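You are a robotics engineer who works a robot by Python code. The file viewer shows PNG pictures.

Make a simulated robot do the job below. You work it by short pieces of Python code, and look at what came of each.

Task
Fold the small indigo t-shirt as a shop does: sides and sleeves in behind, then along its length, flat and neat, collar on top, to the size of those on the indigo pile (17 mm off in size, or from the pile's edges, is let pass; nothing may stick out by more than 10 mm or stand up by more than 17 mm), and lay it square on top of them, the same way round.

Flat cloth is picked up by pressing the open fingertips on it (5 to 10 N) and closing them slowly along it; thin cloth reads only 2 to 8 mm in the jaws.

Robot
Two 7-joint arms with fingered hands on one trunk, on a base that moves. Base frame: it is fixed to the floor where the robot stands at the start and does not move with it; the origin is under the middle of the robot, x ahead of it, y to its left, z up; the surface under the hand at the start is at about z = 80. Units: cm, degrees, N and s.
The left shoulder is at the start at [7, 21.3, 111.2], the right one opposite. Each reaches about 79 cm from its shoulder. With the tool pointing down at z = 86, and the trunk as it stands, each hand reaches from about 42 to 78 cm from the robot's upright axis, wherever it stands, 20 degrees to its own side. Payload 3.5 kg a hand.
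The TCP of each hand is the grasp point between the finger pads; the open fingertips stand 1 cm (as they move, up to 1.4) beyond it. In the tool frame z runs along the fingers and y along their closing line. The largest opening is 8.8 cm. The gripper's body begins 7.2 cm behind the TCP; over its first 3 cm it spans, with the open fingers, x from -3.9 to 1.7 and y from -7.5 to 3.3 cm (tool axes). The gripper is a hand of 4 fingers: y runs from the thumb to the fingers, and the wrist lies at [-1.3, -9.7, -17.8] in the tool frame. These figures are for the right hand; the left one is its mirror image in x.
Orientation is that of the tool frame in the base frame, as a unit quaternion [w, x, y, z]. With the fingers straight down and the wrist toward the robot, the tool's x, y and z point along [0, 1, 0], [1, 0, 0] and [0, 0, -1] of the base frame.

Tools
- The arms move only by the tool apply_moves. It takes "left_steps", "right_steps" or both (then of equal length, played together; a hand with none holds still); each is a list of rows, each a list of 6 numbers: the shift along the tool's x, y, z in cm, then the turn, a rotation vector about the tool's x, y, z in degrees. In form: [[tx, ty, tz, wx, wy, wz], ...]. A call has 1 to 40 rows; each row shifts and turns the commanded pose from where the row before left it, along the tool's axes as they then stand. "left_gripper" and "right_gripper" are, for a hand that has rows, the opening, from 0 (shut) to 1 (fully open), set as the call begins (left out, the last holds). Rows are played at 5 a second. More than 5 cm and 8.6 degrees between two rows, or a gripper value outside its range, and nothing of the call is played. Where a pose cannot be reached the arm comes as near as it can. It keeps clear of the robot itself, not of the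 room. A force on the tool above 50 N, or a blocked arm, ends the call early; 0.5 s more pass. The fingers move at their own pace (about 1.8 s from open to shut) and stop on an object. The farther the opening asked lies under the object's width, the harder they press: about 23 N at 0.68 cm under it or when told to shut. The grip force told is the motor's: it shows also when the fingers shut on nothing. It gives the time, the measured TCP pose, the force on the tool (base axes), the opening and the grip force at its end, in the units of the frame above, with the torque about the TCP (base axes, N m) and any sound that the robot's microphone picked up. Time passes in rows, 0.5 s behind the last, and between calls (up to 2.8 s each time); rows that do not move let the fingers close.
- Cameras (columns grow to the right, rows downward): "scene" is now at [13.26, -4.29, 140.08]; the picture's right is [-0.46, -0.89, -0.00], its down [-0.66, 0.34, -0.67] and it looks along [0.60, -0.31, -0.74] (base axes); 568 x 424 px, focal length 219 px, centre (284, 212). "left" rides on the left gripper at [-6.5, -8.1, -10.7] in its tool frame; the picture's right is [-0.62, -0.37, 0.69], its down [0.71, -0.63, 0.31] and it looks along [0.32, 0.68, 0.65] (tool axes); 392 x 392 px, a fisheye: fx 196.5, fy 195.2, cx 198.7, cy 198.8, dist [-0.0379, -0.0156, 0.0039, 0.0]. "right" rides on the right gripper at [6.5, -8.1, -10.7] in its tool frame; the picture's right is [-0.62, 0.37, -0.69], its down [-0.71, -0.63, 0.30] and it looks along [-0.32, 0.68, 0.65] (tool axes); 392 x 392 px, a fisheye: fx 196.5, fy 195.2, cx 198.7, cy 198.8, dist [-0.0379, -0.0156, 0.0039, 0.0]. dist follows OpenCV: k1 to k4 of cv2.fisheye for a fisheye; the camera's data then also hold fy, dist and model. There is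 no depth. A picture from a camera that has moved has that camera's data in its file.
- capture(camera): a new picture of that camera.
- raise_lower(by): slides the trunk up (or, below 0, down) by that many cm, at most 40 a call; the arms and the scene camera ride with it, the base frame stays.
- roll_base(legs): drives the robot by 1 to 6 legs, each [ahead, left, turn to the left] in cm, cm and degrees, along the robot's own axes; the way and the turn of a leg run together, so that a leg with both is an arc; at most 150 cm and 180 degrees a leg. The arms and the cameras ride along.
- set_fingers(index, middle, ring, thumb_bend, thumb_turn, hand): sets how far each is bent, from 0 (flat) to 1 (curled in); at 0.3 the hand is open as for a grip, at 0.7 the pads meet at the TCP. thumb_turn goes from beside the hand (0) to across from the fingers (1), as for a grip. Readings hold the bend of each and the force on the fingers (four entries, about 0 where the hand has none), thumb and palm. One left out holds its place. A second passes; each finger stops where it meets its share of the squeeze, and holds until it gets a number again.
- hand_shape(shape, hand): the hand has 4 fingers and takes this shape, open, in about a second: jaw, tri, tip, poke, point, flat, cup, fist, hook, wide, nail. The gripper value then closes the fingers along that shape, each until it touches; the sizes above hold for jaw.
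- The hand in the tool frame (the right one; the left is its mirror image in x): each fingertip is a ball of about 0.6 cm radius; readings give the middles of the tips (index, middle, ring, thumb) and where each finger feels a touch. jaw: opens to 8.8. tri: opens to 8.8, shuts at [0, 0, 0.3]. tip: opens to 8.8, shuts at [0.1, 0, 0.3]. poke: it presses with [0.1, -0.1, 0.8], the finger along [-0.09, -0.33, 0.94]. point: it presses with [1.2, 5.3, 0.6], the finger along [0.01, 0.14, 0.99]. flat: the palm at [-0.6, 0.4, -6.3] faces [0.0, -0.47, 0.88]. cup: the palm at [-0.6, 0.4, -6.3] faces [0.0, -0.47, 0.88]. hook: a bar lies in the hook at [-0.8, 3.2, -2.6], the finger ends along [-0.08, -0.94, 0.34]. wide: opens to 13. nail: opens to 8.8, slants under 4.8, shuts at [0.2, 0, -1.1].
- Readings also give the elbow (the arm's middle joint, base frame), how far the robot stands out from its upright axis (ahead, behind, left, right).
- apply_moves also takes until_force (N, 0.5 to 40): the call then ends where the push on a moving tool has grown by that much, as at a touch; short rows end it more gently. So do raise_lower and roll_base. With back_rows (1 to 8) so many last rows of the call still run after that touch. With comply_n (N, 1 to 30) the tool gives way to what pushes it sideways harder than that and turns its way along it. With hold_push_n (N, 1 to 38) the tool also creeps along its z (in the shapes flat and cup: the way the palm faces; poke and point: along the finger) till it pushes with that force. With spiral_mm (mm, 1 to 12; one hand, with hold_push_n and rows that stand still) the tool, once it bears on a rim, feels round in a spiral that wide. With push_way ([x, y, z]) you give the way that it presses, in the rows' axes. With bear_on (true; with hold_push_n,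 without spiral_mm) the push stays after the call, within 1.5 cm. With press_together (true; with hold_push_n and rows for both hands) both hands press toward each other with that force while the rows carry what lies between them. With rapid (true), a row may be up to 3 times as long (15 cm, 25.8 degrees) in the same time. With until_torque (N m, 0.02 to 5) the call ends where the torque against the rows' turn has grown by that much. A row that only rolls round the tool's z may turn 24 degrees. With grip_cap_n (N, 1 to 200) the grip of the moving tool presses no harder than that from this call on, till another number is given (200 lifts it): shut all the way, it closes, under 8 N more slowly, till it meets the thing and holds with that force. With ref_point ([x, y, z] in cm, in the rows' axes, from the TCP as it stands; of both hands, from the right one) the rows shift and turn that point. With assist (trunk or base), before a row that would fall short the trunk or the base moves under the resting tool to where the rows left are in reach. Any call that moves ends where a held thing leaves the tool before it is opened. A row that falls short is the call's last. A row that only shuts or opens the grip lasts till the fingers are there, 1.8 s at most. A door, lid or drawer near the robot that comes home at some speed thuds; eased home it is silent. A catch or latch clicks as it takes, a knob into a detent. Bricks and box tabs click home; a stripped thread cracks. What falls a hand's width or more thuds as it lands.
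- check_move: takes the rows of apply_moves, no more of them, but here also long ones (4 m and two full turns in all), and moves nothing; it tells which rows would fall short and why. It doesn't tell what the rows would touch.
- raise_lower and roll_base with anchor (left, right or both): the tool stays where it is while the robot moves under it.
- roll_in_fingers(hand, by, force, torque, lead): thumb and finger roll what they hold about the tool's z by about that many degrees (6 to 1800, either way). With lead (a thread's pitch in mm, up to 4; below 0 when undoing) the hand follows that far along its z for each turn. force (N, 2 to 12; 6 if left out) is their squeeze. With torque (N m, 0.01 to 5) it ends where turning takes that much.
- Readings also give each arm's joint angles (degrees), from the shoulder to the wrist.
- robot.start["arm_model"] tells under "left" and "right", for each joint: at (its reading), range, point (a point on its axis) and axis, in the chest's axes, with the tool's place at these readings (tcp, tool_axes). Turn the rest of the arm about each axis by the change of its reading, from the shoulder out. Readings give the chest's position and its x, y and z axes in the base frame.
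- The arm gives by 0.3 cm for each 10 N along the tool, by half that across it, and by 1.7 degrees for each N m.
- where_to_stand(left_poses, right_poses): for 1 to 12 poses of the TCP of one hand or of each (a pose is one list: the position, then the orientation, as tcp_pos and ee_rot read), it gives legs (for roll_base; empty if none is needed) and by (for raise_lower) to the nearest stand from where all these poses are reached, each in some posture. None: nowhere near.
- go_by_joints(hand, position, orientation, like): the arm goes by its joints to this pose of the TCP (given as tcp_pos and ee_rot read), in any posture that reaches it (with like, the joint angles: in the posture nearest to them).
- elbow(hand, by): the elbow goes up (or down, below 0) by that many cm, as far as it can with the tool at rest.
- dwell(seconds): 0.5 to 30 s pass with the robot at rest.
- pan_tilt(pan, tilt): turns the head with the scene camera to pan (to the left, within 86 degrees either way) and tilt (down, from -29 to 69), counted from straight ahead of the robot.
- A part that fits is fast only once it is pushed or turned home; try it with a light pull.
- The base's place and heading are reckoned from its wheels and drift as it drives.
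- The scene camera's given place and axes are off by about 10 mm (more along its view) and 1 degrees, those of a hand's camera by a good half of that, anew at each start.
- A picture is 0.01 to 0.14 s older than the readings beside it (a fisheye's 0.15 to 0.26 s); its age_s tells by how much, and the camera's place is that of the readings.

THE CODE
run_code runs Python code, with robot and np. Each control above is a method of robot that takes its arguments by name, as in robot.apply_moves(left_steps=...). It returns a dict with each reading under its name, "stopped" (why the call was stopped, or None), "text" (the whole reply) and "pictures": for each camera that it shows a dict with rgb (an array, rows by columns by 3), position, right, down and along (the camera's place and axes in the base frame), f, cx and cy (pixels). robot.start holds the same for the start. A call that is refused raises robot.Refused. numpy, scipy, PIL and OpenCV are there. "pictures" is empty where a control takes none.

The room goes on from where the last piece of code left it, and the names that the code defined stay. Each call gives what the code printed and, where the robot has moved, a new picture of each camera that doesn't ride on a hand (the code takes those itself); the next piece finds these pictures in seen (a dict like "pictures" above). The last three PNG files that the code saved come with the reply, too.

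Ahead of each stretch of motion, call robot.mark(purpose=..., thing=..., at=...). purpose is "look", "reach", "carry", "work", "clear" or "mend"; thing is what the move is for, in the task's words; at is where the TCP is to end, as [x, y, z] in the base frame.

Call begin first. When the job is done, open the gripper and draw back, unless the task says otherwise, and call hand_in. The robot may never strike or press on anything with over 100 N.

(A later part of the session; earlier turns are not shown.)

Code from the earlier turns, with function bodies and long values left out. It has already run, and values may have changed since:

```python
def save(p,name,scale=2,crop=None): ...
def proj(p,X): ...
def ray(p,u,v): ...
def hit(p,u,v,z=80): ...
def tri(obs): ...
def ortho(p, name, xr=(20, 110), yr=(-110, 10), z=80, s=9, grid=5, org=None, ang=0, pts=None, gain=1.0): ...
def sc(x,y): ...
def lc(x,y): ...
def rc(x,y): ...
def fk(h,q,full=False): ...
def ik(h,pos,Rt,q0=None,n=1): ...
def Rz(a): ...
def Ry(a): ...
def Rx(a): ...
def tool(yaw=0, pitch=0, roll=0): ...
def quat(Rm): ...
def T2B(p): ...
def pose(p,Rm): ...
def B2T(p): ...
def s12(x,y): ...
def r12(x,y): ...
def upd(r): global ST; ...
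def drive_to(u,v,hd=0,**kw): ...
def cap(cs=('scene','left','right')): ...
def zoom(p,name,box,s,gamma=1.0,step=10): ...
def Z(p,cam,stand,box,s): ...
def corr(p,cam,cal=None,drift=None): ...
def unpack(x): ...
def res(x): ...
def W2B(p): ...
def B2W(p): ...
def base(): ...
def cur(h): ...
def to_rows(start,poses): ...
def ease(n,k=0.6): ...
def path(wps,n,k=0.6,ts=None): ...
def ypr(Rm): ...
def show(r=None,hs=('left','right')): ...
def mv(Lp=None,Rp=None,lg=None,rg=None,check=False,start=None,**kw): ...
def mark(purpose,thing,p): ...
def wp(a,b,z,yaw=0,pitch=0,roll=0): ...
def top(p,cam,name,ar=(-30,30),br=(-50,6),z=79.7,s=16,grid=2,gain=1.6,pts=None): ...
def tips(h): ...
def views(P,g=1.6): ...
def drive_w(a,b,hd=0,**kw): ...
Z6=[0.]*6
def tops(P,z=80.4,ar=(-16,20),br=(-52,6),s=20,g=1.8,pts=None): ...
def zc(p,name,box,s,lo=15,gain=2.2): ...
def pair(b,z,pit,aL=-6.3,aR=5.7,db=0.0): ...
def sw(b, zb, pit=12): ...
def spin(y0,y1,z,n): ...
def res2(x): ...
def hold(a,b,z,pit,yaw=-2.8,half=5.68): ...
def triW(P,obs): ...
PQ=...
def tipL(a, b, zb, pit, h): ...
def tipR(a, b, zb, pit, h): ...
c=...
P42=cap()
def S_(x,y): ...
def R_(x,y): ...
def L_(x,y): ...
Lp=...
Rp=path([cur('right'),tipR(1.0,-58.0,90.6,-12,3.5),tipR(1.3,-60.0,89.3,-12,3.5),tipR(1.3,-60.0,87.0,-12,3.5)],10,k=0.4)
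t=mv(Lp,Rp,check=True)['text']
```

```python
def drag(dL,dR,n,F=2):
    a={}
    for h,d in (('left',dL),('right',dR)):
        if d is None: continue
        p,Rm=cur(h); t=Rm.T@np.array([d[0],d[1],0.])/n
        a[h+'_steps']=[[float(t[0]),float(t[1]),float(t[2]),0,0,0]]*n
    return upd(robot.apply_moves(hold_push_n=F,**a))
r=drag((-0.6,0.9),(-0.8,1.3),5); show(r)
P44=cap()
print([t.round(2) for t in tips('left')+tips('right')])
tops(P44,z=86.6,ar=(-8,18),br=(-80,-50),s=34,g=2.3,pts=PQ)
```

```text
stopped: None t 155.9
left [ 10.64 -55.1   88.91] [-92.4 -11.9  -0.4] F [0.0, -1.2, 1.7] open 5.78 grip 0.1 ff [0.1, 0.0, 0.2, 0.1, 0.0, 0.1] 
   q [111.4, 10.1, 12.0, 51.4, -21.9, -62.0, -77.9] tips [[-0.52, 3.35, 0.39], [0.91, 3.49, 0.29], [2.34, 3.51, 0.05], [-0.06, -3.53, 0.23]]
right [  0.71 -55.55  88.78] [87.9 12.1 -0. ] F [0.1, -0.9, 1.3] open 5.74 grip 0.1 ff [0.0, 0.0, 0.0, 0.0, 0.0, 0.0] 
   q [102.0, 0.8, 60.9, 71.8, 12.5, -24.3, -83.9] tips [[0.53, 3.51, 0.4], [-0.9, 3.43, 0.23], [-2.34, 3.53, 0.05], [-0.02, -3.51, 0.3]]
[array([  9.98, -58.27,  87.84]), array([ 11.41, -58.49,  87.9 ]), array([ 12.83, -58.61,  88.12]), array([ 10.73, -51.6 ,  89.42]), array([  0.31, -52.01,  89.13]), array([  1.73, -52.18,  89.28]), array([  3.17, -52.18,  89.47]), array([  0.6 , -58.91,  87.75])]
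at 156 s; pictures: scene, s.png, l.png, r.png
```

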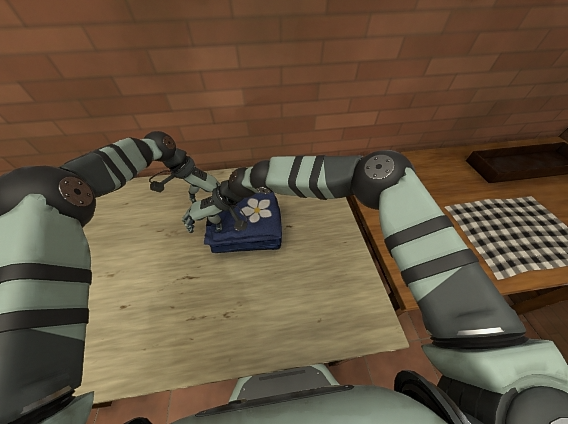

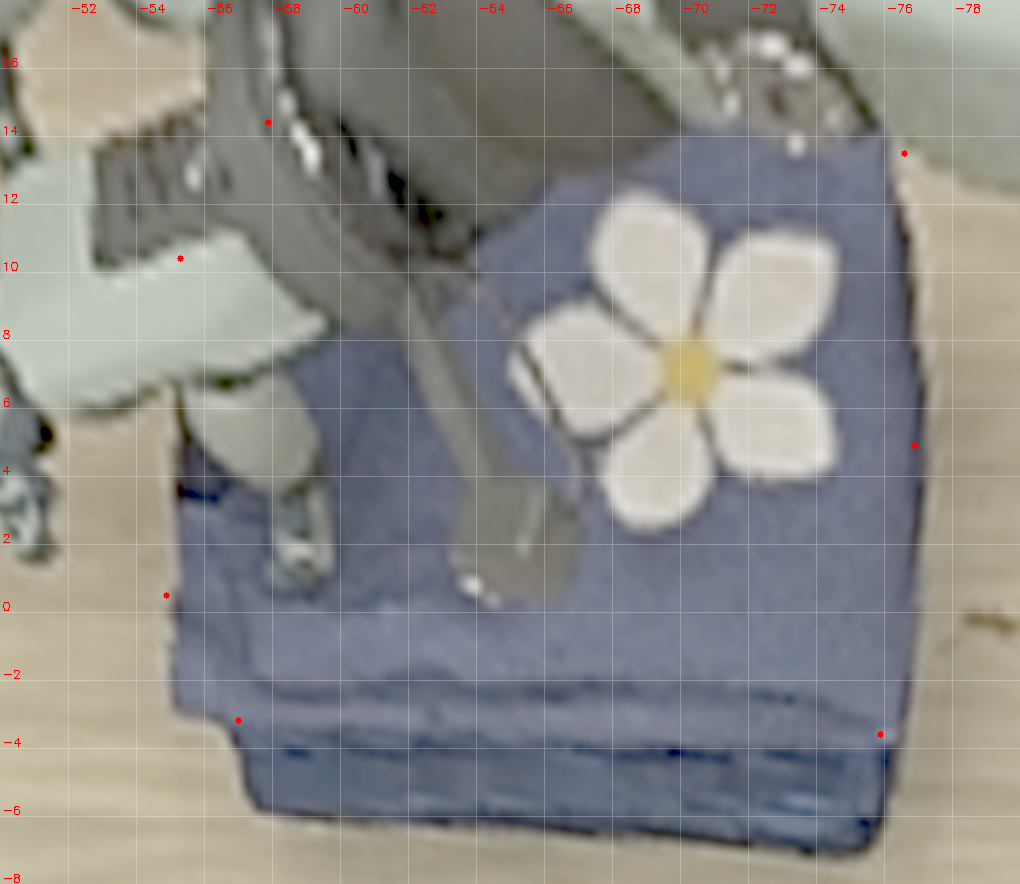

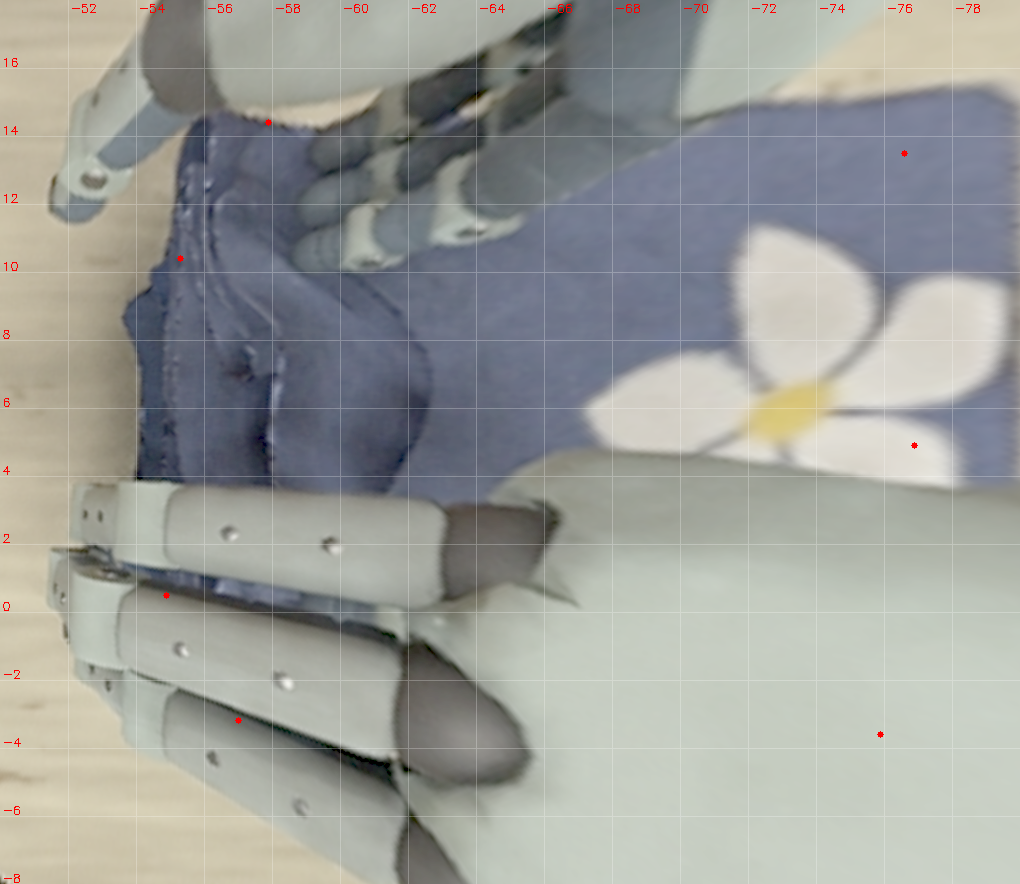

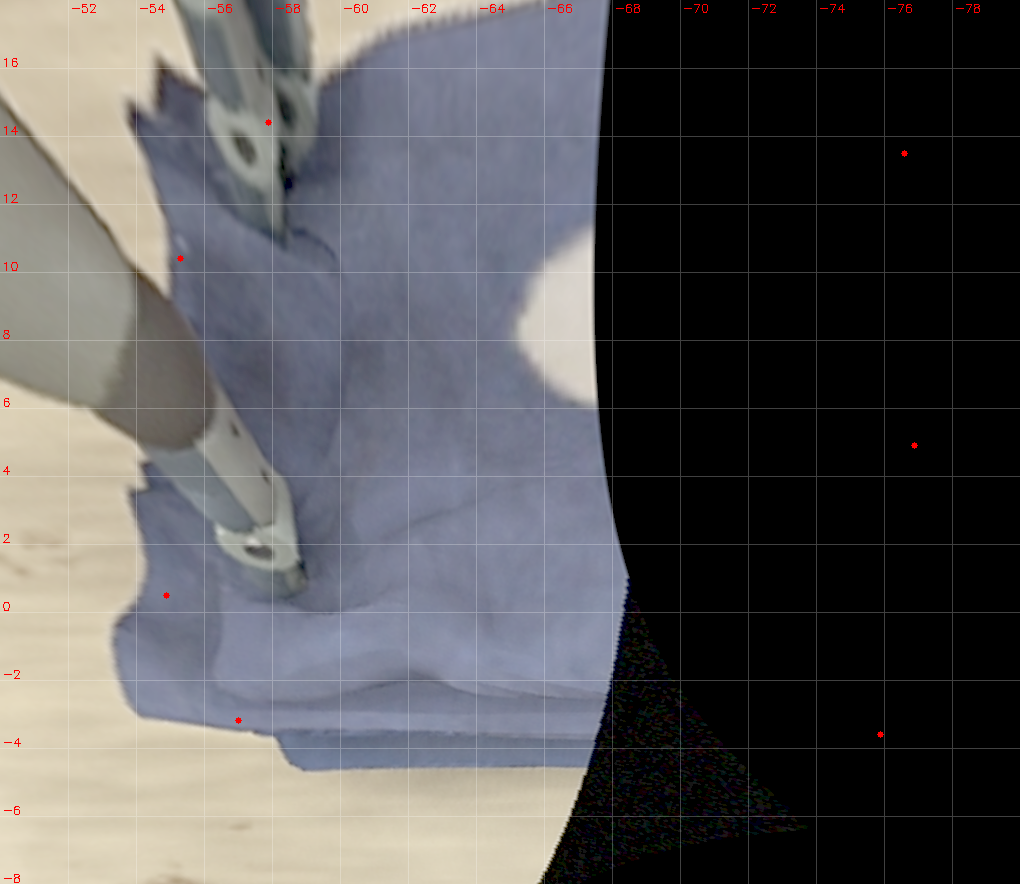

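```python
r=drag((-0.5,1.6),(-0.9,1.9),8); show(r)
P45=cap()
print([t.round(2) for t in tips('left')+tips('right')])
tops(P45,z=87.2,ar=(-8,18),br=(-80,-50),s=34,g=2.3,pts=PQ)
```

```text
stopped: None t 158.0
left [ 10.18 -53.5   88.66] [-92.4 -11.7  -0.4] F [-0.3, -0.5, 2.4] open 5.82 grip 0.0 ff [0.1, 0.1, 0.0, 0.0, 0.0, 0.1] 
   q [112.2, 11.7, 10.5, 53.3, -22.9, -61.4, -79.0] tips [[-0.51, 3.48, 0.39], [0.86, 3.53, 0.41], [2.3, 3.46, -0.09], [-0.06, -3.53, 0.23]]
right [ -0.33 -53.47  88.71] [87.7 12.3 -0.1] F [0.6, -0.1, 0.2] open 5.59 grip 0.0 ff [0.0, 0.1, 0.0, 0.0, 0.0, 0.0] 
   q [101.8, -1.8, 61.3, 71.0, 12.7, -22.8, -82.5] tips [[0.53, 3.51, 0.4], [-0.9, 3.43, 0.23], [-2.34, 3.53, 0.05], [-0.01, -3.58, 0.14]]
[array([  9.53, -56.8 ,  87.58]), array([ 10.89, -56.9 ,  87.54]), array([ 12.34, -56.99,  88.03]), array([ 10.27, -49.99,  89.15]), array([ -0.72, -49.94,  89.07]), array([  0.7 , -50.11,  89.22]), array([  2.15, -50.11,  89.42]), array([ -0.46, -56.93,  87.81])]
at 158 s; pictures: scene, s.png, l.png, r.png
```

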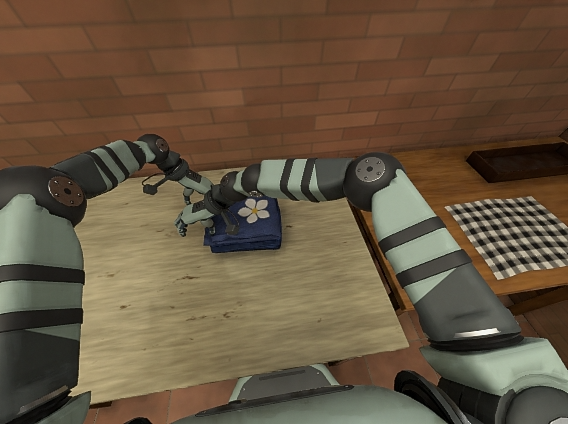

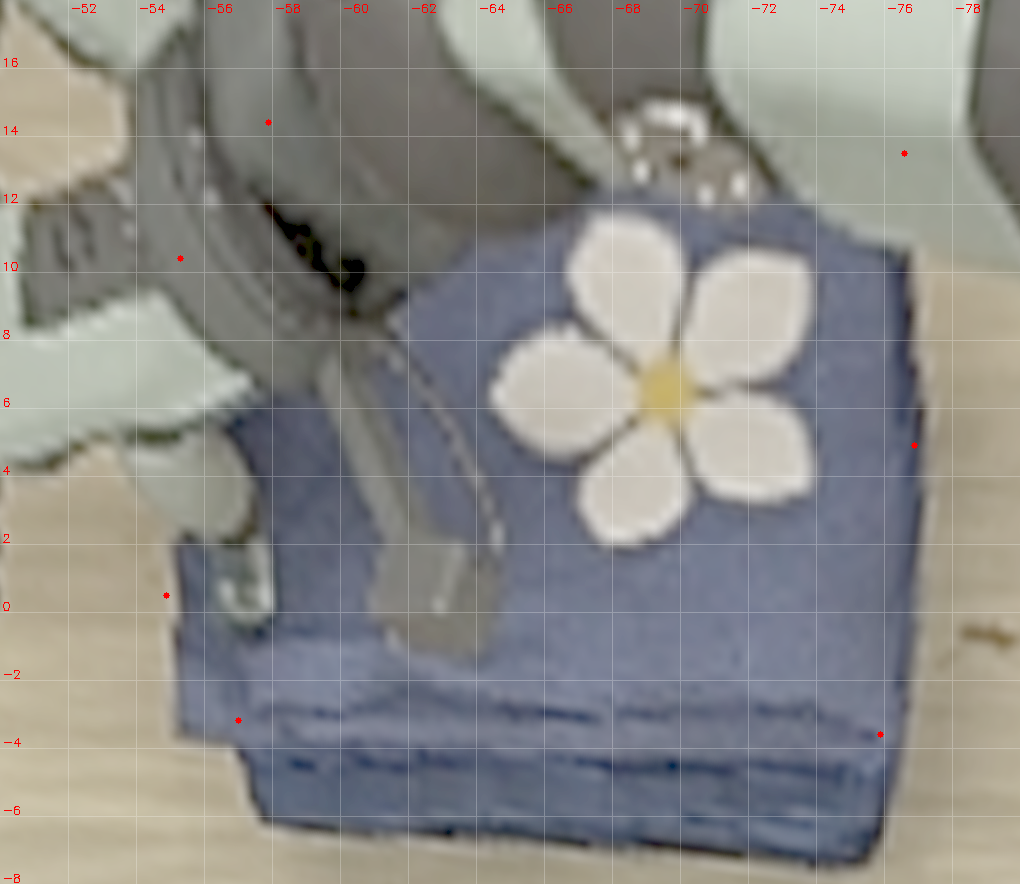

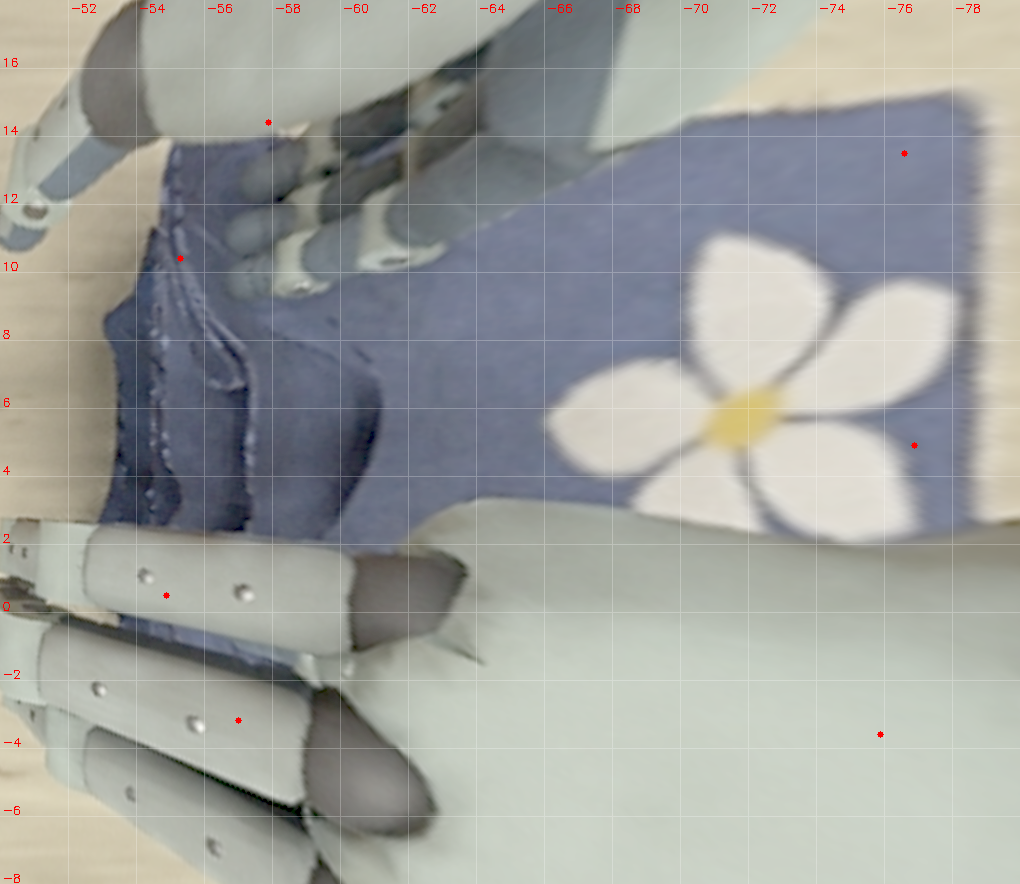

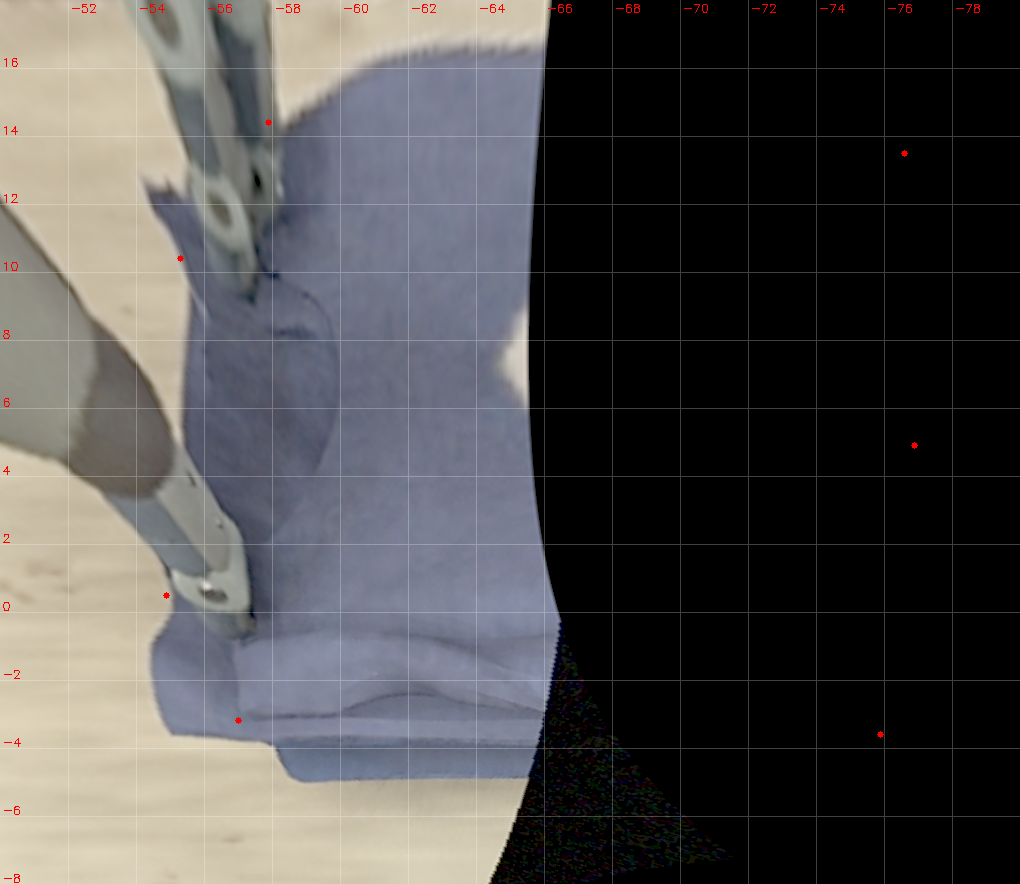

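```python
Rp=path([cur('right'),tipR(-0.3,-57.3,88.6,-12,3.5),tipR(0.2,-58.7,88.6,-12,3.5),tipR(0.3,-58.9,87.2,-12,3.5)],7,k=0.3)
r=mv(None,Rp)
r=upd(robot.apply_moves(left_steps=[Z6]*3,right_steps=[Z6]*3,hold_push_n=3.5)); show(r)
r=drag((-0.1,0.9),(-0.3,1.3),6,F=3.5); show(r)
P46=cap()
print([t.round(2) for t in tips('left')+tips('right')])
tops(P46,z=87.2,ar=(-8,18),br=(-80,-50),s=34,g=2.3,pts=PQ)
```

```text
stopped: None t 161.0
left [ 10.15 -53.58  88.57] [-92.3 -11.7  -0.4] F [-0.6, -0.4, 2.6] open 5.59 grip 0.2 ff [0.1, 0.0, 0.1, 0.0, 0.1, 0.0] 
   q [112.0, 11.7, 10.5, 53.1, -22.9, -61.4, -79.0] tips [[-0.54, 3.53, 0.33], [1.05, 3.43, 0.31], [2.3, 3.46, -0.09], [-0.06, -3.53, 0.23]]
right [  0.56 -55.46  88.66] [87.7 12.1  0. ] F [-0.5, -0.3, 2.4] open 5.52 grip 0.1 ff [0.0, 0.0, 0.1, 0.0, 0.0, 0.0] 
   q [102.3, 0.8, 60.0, 72.2, 11.6, -24.1, -83.3] tips [[0.53, 3.51, 0.4], [-0.9, 3.43, 0.23], [-2.34, 3.53, 0.05], [-0.02, -3.56, 0.18]]
stopped: None t 162.8
left [ 10.11 -52.56  88.59] [-92.3 -11.7  -0.4] F [-1.0, -1.4, 2.3] open 5.67 grip 0.0 ff [0.0, 0.0, 0.1, 0.1, 0.1, 0.0] 
   q [112.2, 12.6, 10.0, 53.3, -23.4, -61.7, -79.5] tips [[-0.51, 3.35, 0.32], [0.94, 3.5, 0.31], [2.3, 3.46, -0.09], [-0.06, -3.53, 0.23]]
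right [  0.31 -54.24  88.63] [87.8 11.8 -0.1] F [-0.1, -1.8, 2.3] open 5.72 grip 0.0 ff [0.0, 0.0, 0.0, 0.1, 0.0, 0.0] 
   q [102.1, -1.4, 60.1, 70.5, 11.9, -23.9, -82.4] tips [[0.53, 3.51, 0.4], [-0.9, 3.43, 0.23], [-2.34, 3.53, 0.05], [0.02, -3.53, 0.31]]
[array([  9.47, -55.76,  87.6 ]), array([ 10.92, -55.96,  87.57]), array([ 12.28, -56.06,  87.96]), array([ 10.19, -49.06,  89.08]), array([-8.000e-02, -5.070e+01,  8.896e+01]), array([  1.34, -50.87,  89.11]), array([  2.78, -50.87,  89.31]), array([  0.15, -57.62,  87.6 ])]
at 163 s; pictures: scene, s.png, l.png, r.png
```

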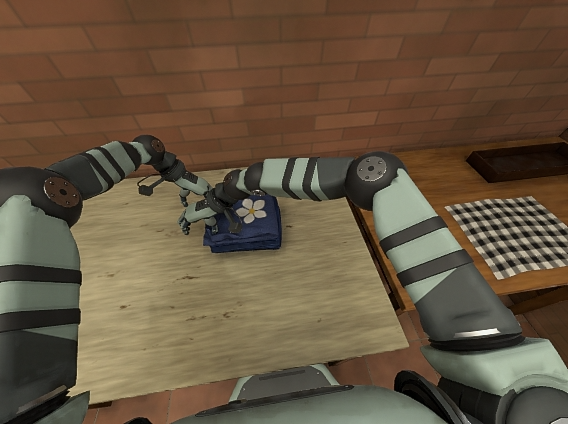

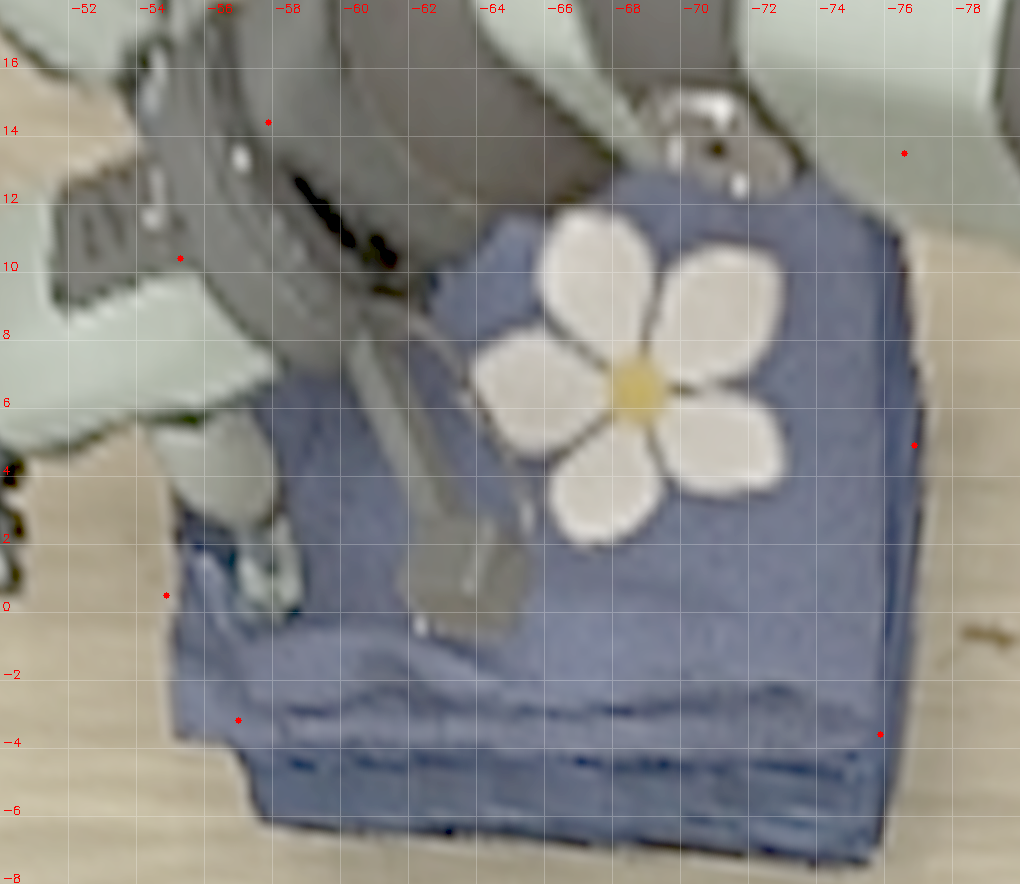

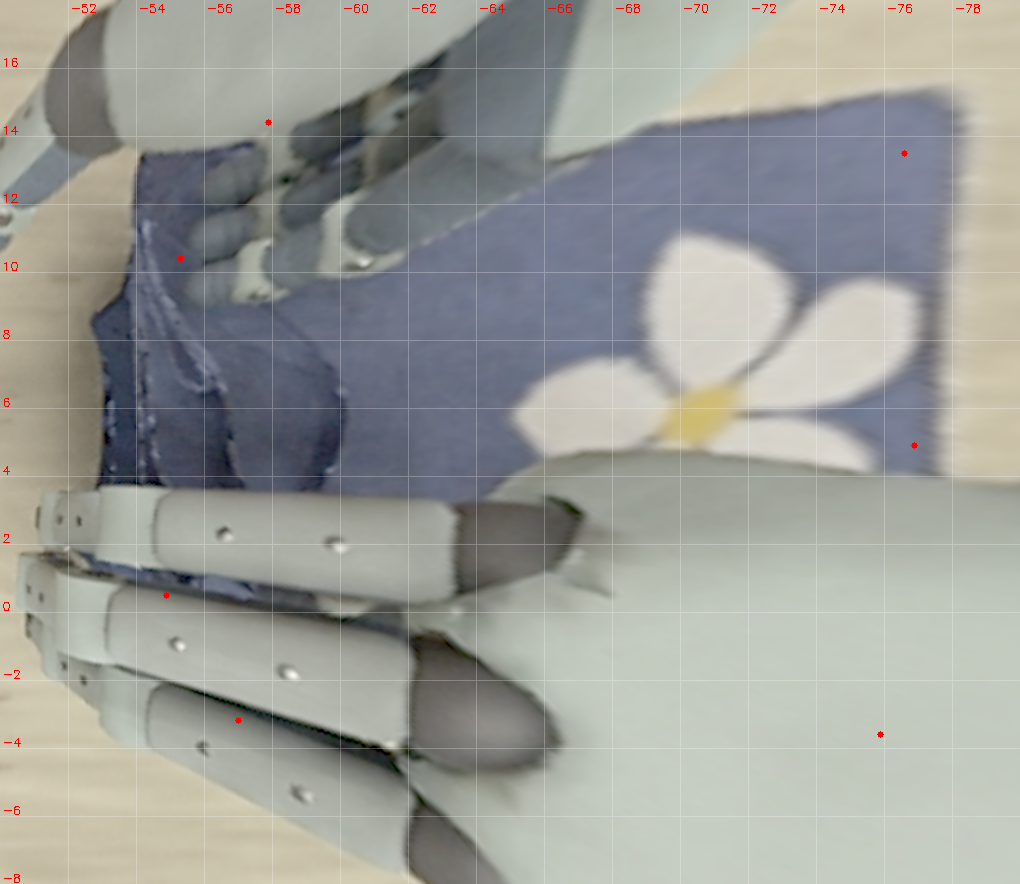

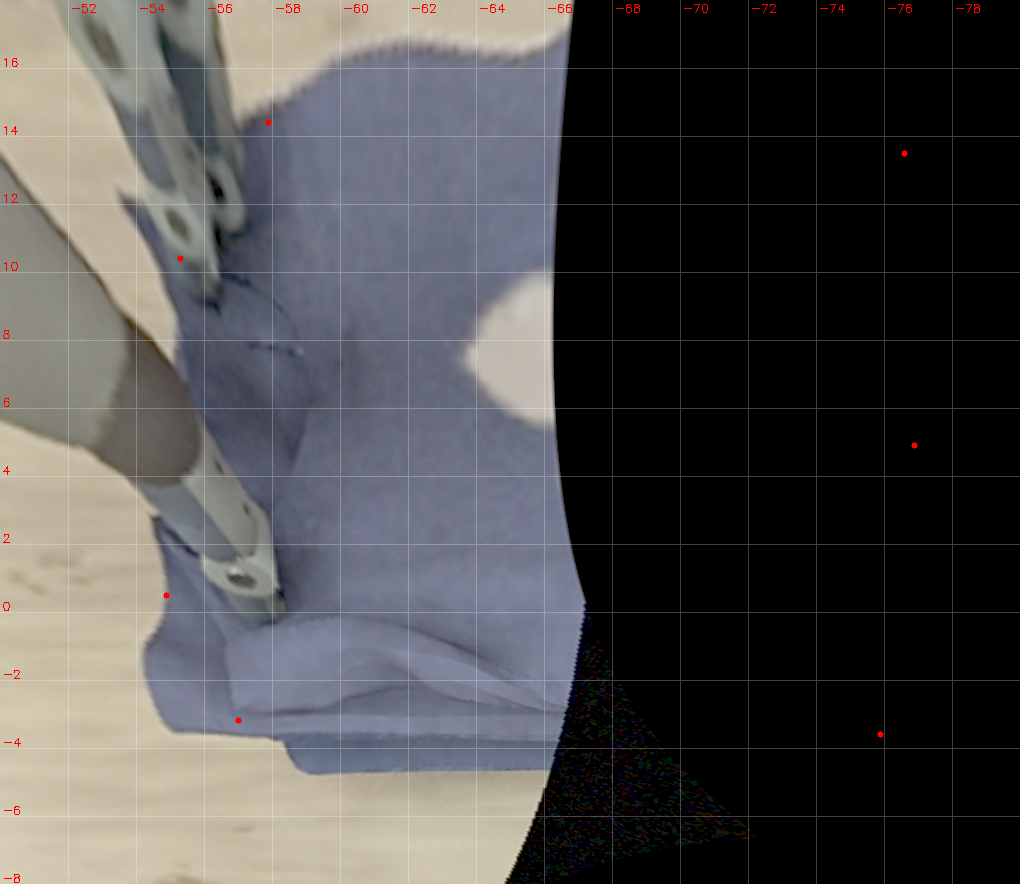

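```python
import inspect
print(cur('left'),cur('right'))
```

```text
(array([ 10.11449994, -52.56255261,  88.59      ]), array([[ 0.9992294 , -0.03921993,  0.00155194],
       [-0.03871917, -0.97844451,  0.20284762],
       [-0.00643719, -0.2027514 , -0.97920909]])) (array([  0.30734959, -54.23617202,  88.63      ]), array([[-0.99921815,  0.03841111,  0.00936406],
       [ 0.03951429,  0.97810791,  0.20431236],
       [-0.0013112 ,  0.20452263, -0.97886096]]))
at 163 s; pictures: none, as the robot has not moved
```

```python
L0=cur('left');R0=cur('right')
Lp=path([L0,(L0[0]+[0,0,3.0],L0[1]),wp(7,-48,95.5,-92,-12),wp(3,-42,98,-92,-12)],14,ts=[0,0.3,0.65,1])
Rp=path([R0,(R0[0]+[0,0,3.0],R0[1]),wp(0,-64,97,88,12),wp(-1,-82,99,88,12)],14,ts=[0,0.3,0.6,1])
c=mv(Lp,Rp,check=True);print(c['text'][:400])
if c['text'].startswith('every row is in reach'):
    mark('clear','small indigo t-shirt',[3,-42,98])
    r=mv(Lp,Rp);show(r)
    P47=cap(); tops(P47,z=87.2,ar=(-8,18),br=(-80,-50),s=34,g=2.3,pts=PQ)
```

```text
Traceback (most recent call last):
  File "code70", line 2, in <module>
    Lp=path([L0,(L0[0]+[0,0,3.0],L0[1]),wp(7,-48,95.5,-92,-12),wp(3,-42,98,-92,-12)],14,ts=[0,0.3,0.65,1])
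                                        ~~^^^^^^^^^^^^^^^^^^^^
  File "code10", line 44, in wp
    def wp(a,b,z,yaw=0,pitch=0,roll=0): return (np.array([a,b,z],float),tool(yaw,pitch,roll))
                                                                        ~~~~^^^^^^^^^^^^^^^^
  File "code4", line 30, in tool
    return Rz(yaw)@Ry(-pitch)@Rx(roll)@R0
           ~~~~~~~~~~~~~~~~~~~~~~~~~~~^~~
ValueError: setting an array element with a sequence. The requested array has an inhomogeneous shape after 2 dimensions. The detected shape was (2, 3) + inhomogeneous part.
at 163 s; pictures: none, as the robot has not moved
```

```python
R0=np.array([[0,1,0],[1,0,0],[0,0,-1]],float).T
print(np.round(tool(-92,-12,0),3)); print(np.round(cur('left')[1],3))
ok=np.abs(tool(-92,-12,0)-cur('left')[1]).max()<0.03 and np.abs(tool(88,12,0)-cur('right')[1]).max()<0.03
print(ok)
if ok:
    cL=cur('left');cR=cur('right')
    Lp=path([cL,(cL[0]+[0,0,3.0],cL[1]),wp(7,-48,95.5,-92,-12),wp(3,-42,98,-92,-12)],14,ts=[0,0.3,0.65,1])
    Rp=path([cR,(cR[0]+[0,0,3.0],cR[1]),wp(0,-64,97,88,12),wp(-1,-82,99,88,12)],14,ts=[0,0.3,0.6,1])
    c=mv(Lp,Rp,check=True);print(c['text'][:400])
    if c['text'].startswith('every row is in reach'):
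        mark('clear','small indigo t-shirt',[3,-42,98])
        r=mv(Lp,Rp);show(r)
        P47=cap(); tops(P47,z=87.2,ar=(-8,18),br=(-80,-50),s=34,g=2.3,pts=PQ)
```

```text
[[ 0.999 -0.034  0.007]
 [-0.035 -0.978  0.208]
 [ 0.    -0.208 -0.978]]
[[ 0.999 -0.039  0.002]
 [-0.039 -0.978  0.203]
 [-0.006 -0.203 -0.979]]
True
every row is in reach
left fingertips at the last pose, as now bent (base frame): [[60.6, -74.1, 96.9], [61.9, -74.8, 96.8], [63.1, -75.5, 97.1], [64.1, -68.3, 98.4]]
right fingertips at the last pose, as now bent (base frame): [[43.6, -102.9, 99.2], [44.8, -103.5, 99.3], [46.0, -104.2, 99.6], [41.0, -109.2, 97.9]]
stopped: None t 167.4
left [  3.02 -42.08  97.93] [-92.3 -12.3   0.1] F [-0.2, 0.2, 0.3] open 5.66 grip 0.1 ff [0.1, 0.0, 0.0, 0.0, 0.1, 0.0] 
   q [136.2, 21.5, -6.1, 74.4, -29.5, -64.9, -85.2] tips [[-0.51, 3.35, 0.32], [0.89, 3.39, 0.32], [2.3, 3.46, -0.09], [-0.06, -3.53, 0.23]]
right [ -1.11 -82.    98.86] [87.7 12.  -0. ] F [-0.5, 0.1, -0.3] open 5.73 grip 0.1 ff [0.1, 0.1, 0.0, 0.1, 0.0, 0.0] 
   q [125.6, 43.0, 50.6, 99.3, 18.1, -41.8, -95.4] tips [[0.53, 3.51, 0.4], [-0.9, 3.43, 0.23], [-2.34, 3.53, 0.05], [-0.03, -3.52, 0.29]]
at 167 s; pictures: scene, s.png, l.png, r.png
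```

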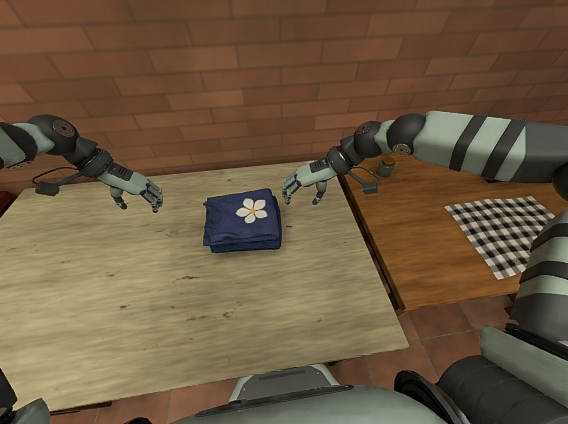

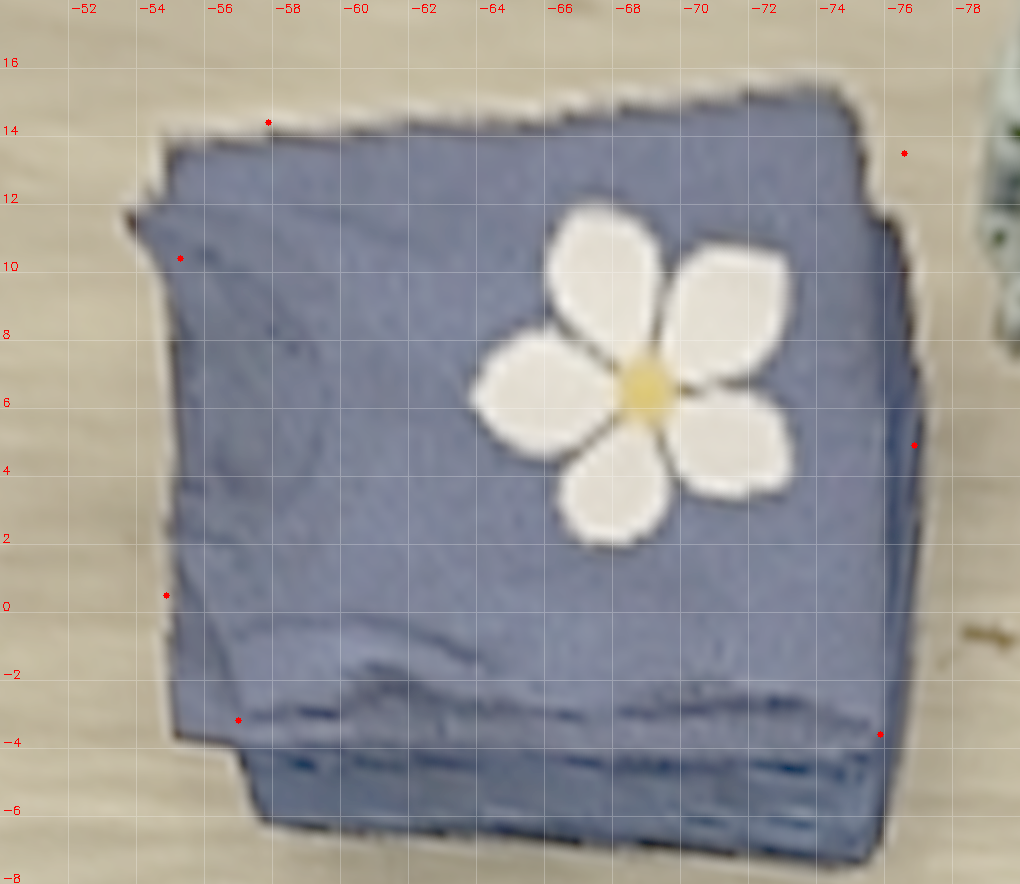

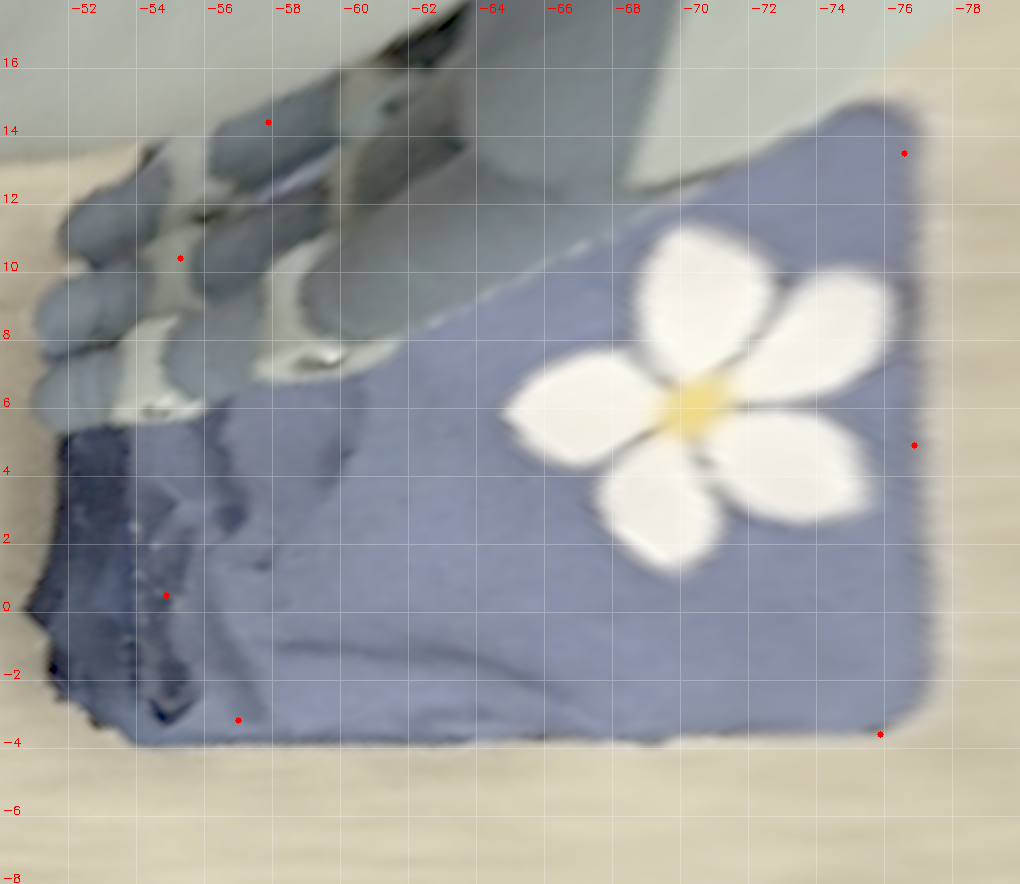

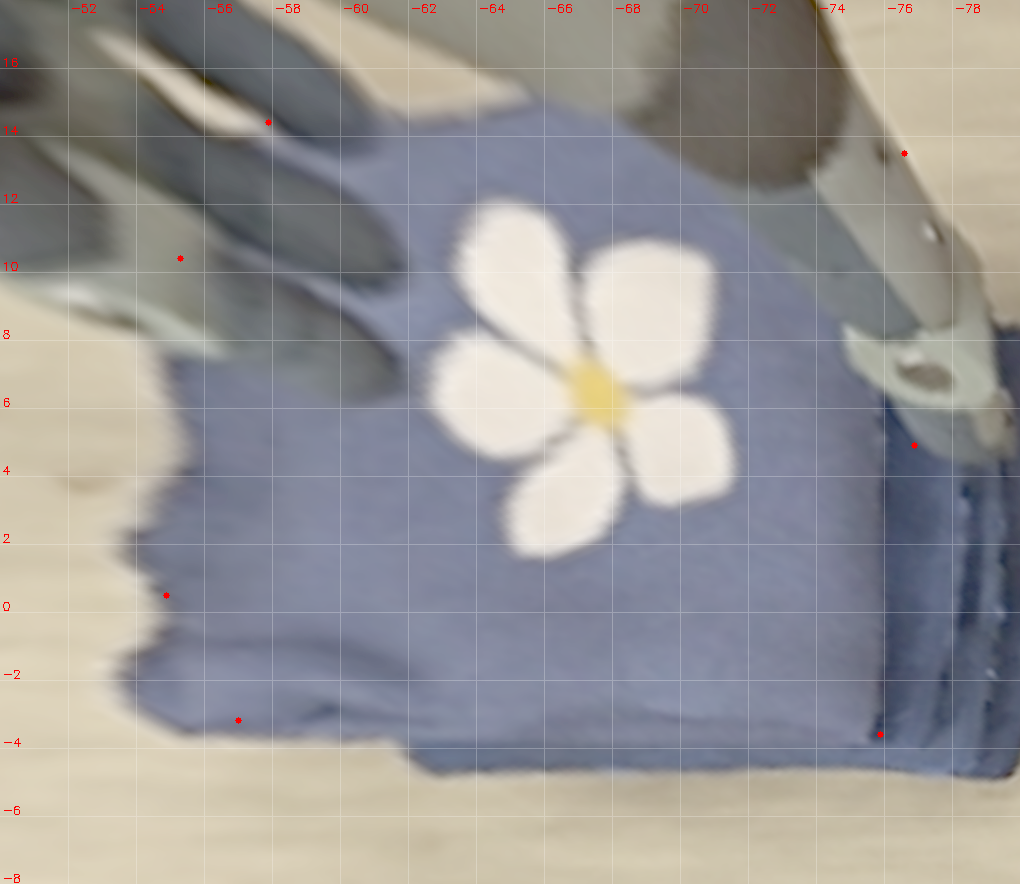

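```python
from PIL import Image
for c,n in [('left','l.png'),('right','r.png')]:
    zc(P47[c],n,(0,0,392,392),2.6,gain=1.6)
zc(P47['scene'],'s.png',(190,175,300,265),10,gain=2.0)
```

```text
at 167 s; pictures: l.png, r.png, s.png
```

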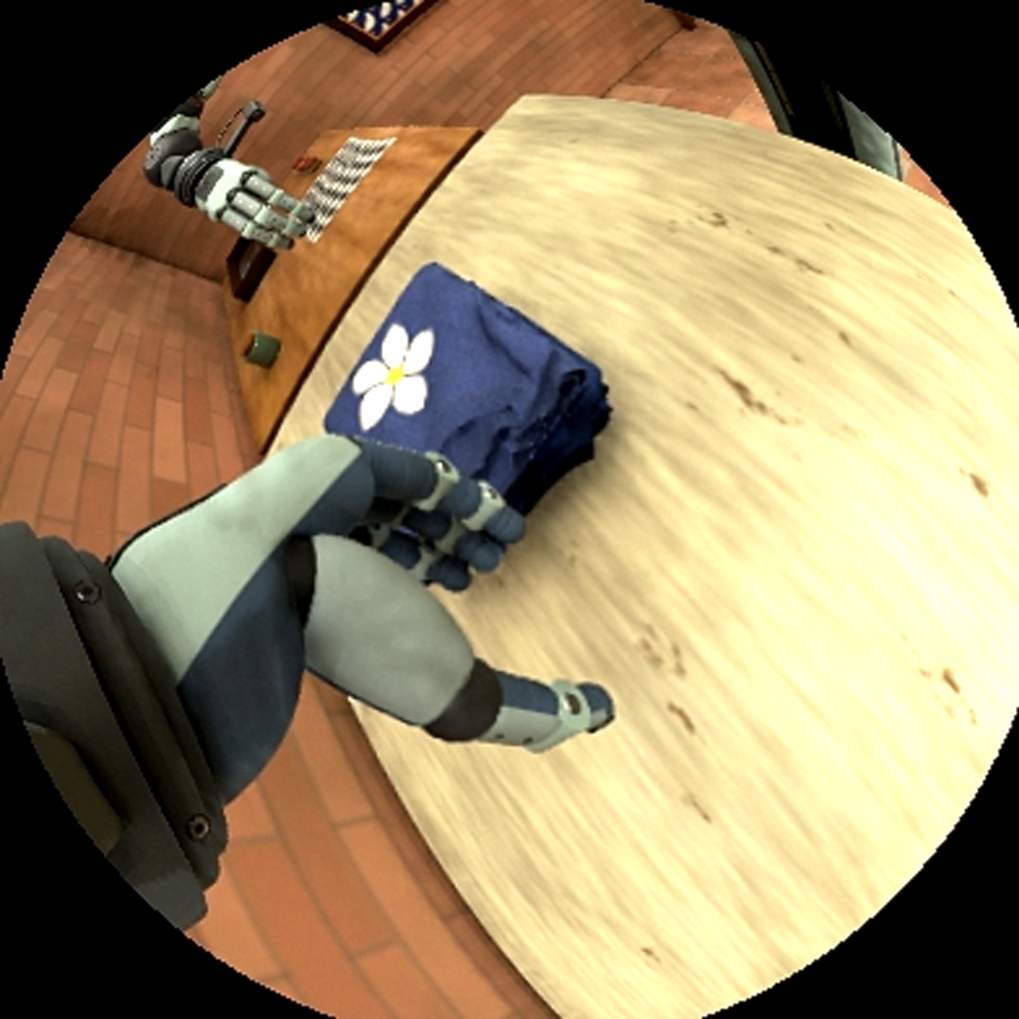

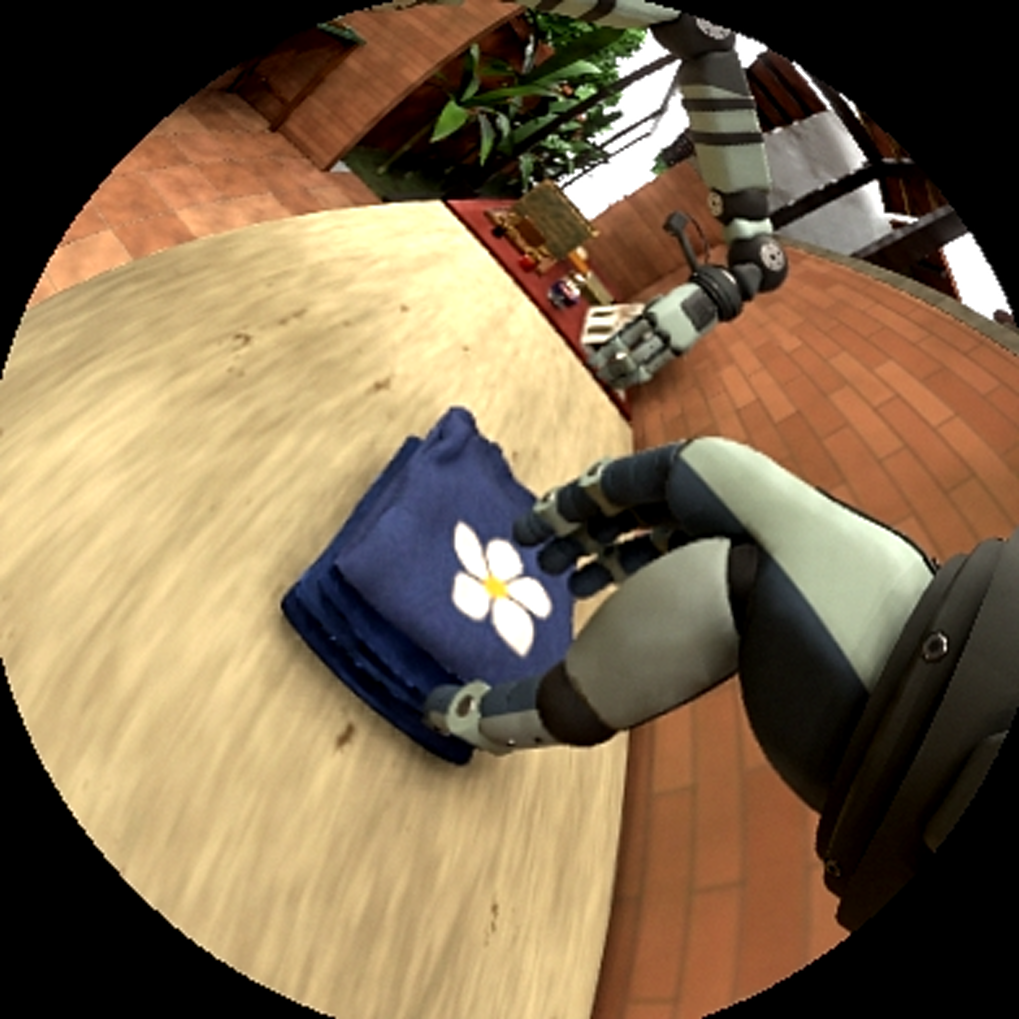

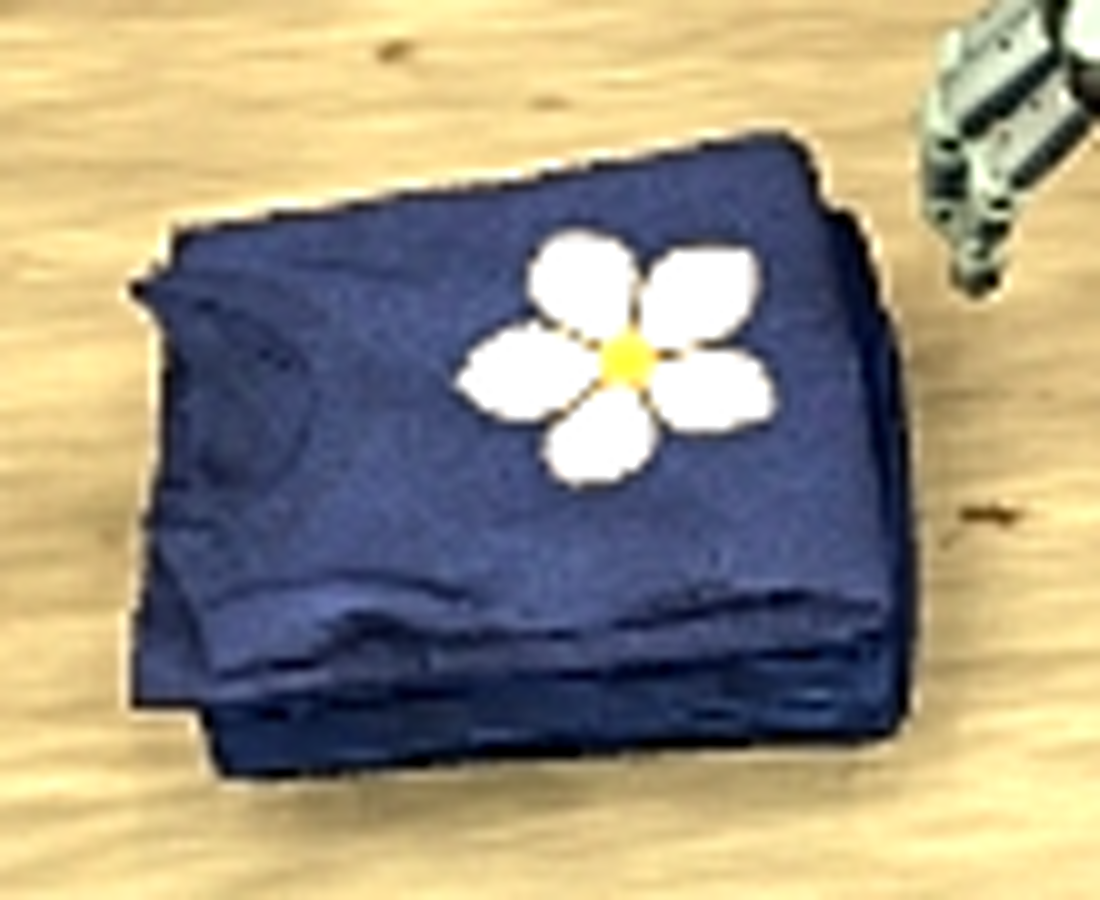

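```python
zc(P47['left'],'l.png',(115,90,245,220),8,gain=2.4,lo=5)
zc(P47['right'],'r.png',(100,145,240,300),7,gain=2.4,lo=5)
# flower centre by colour
def yc(p,box):
    im=p['rgb'][box[1]:box[3],box[0]:box[2]].astype(float)
    m=(im[...,0]-im[...,2]>70)&(im[...,0]>150)
    ys,xs=np.nonzero(m); return xs.mean()+box[0]+.5,ys.mean()+box[1]+.5,len(xs)
a=yc(P47['scene'],(246,205,258,217));b=yc(P47['left'],(146,138,158,150));c=yc(P47['right'],(185,220,197,232))
print(a,b,c)
print(triW(P47,[('scene',*a[:2]),('left',*b[:2]),('right',*c[:2])]))
```

```text
(np.float64(252.57692307692307), np.float64(210.92307692307693), 26) (np.float64(152.0581395348837), np.float64(144.54651162790697), 43) (np.float64(190.46774193548387), np.float64(225.82258064516128), 62)
(array([  5.6 , -68.94,  88.26]), [array([-0.3,  0.2]), array([-0.3, -0.2]), array([-0.1,  0.4])])
at 167 s; pictures: l.png, r.png
```

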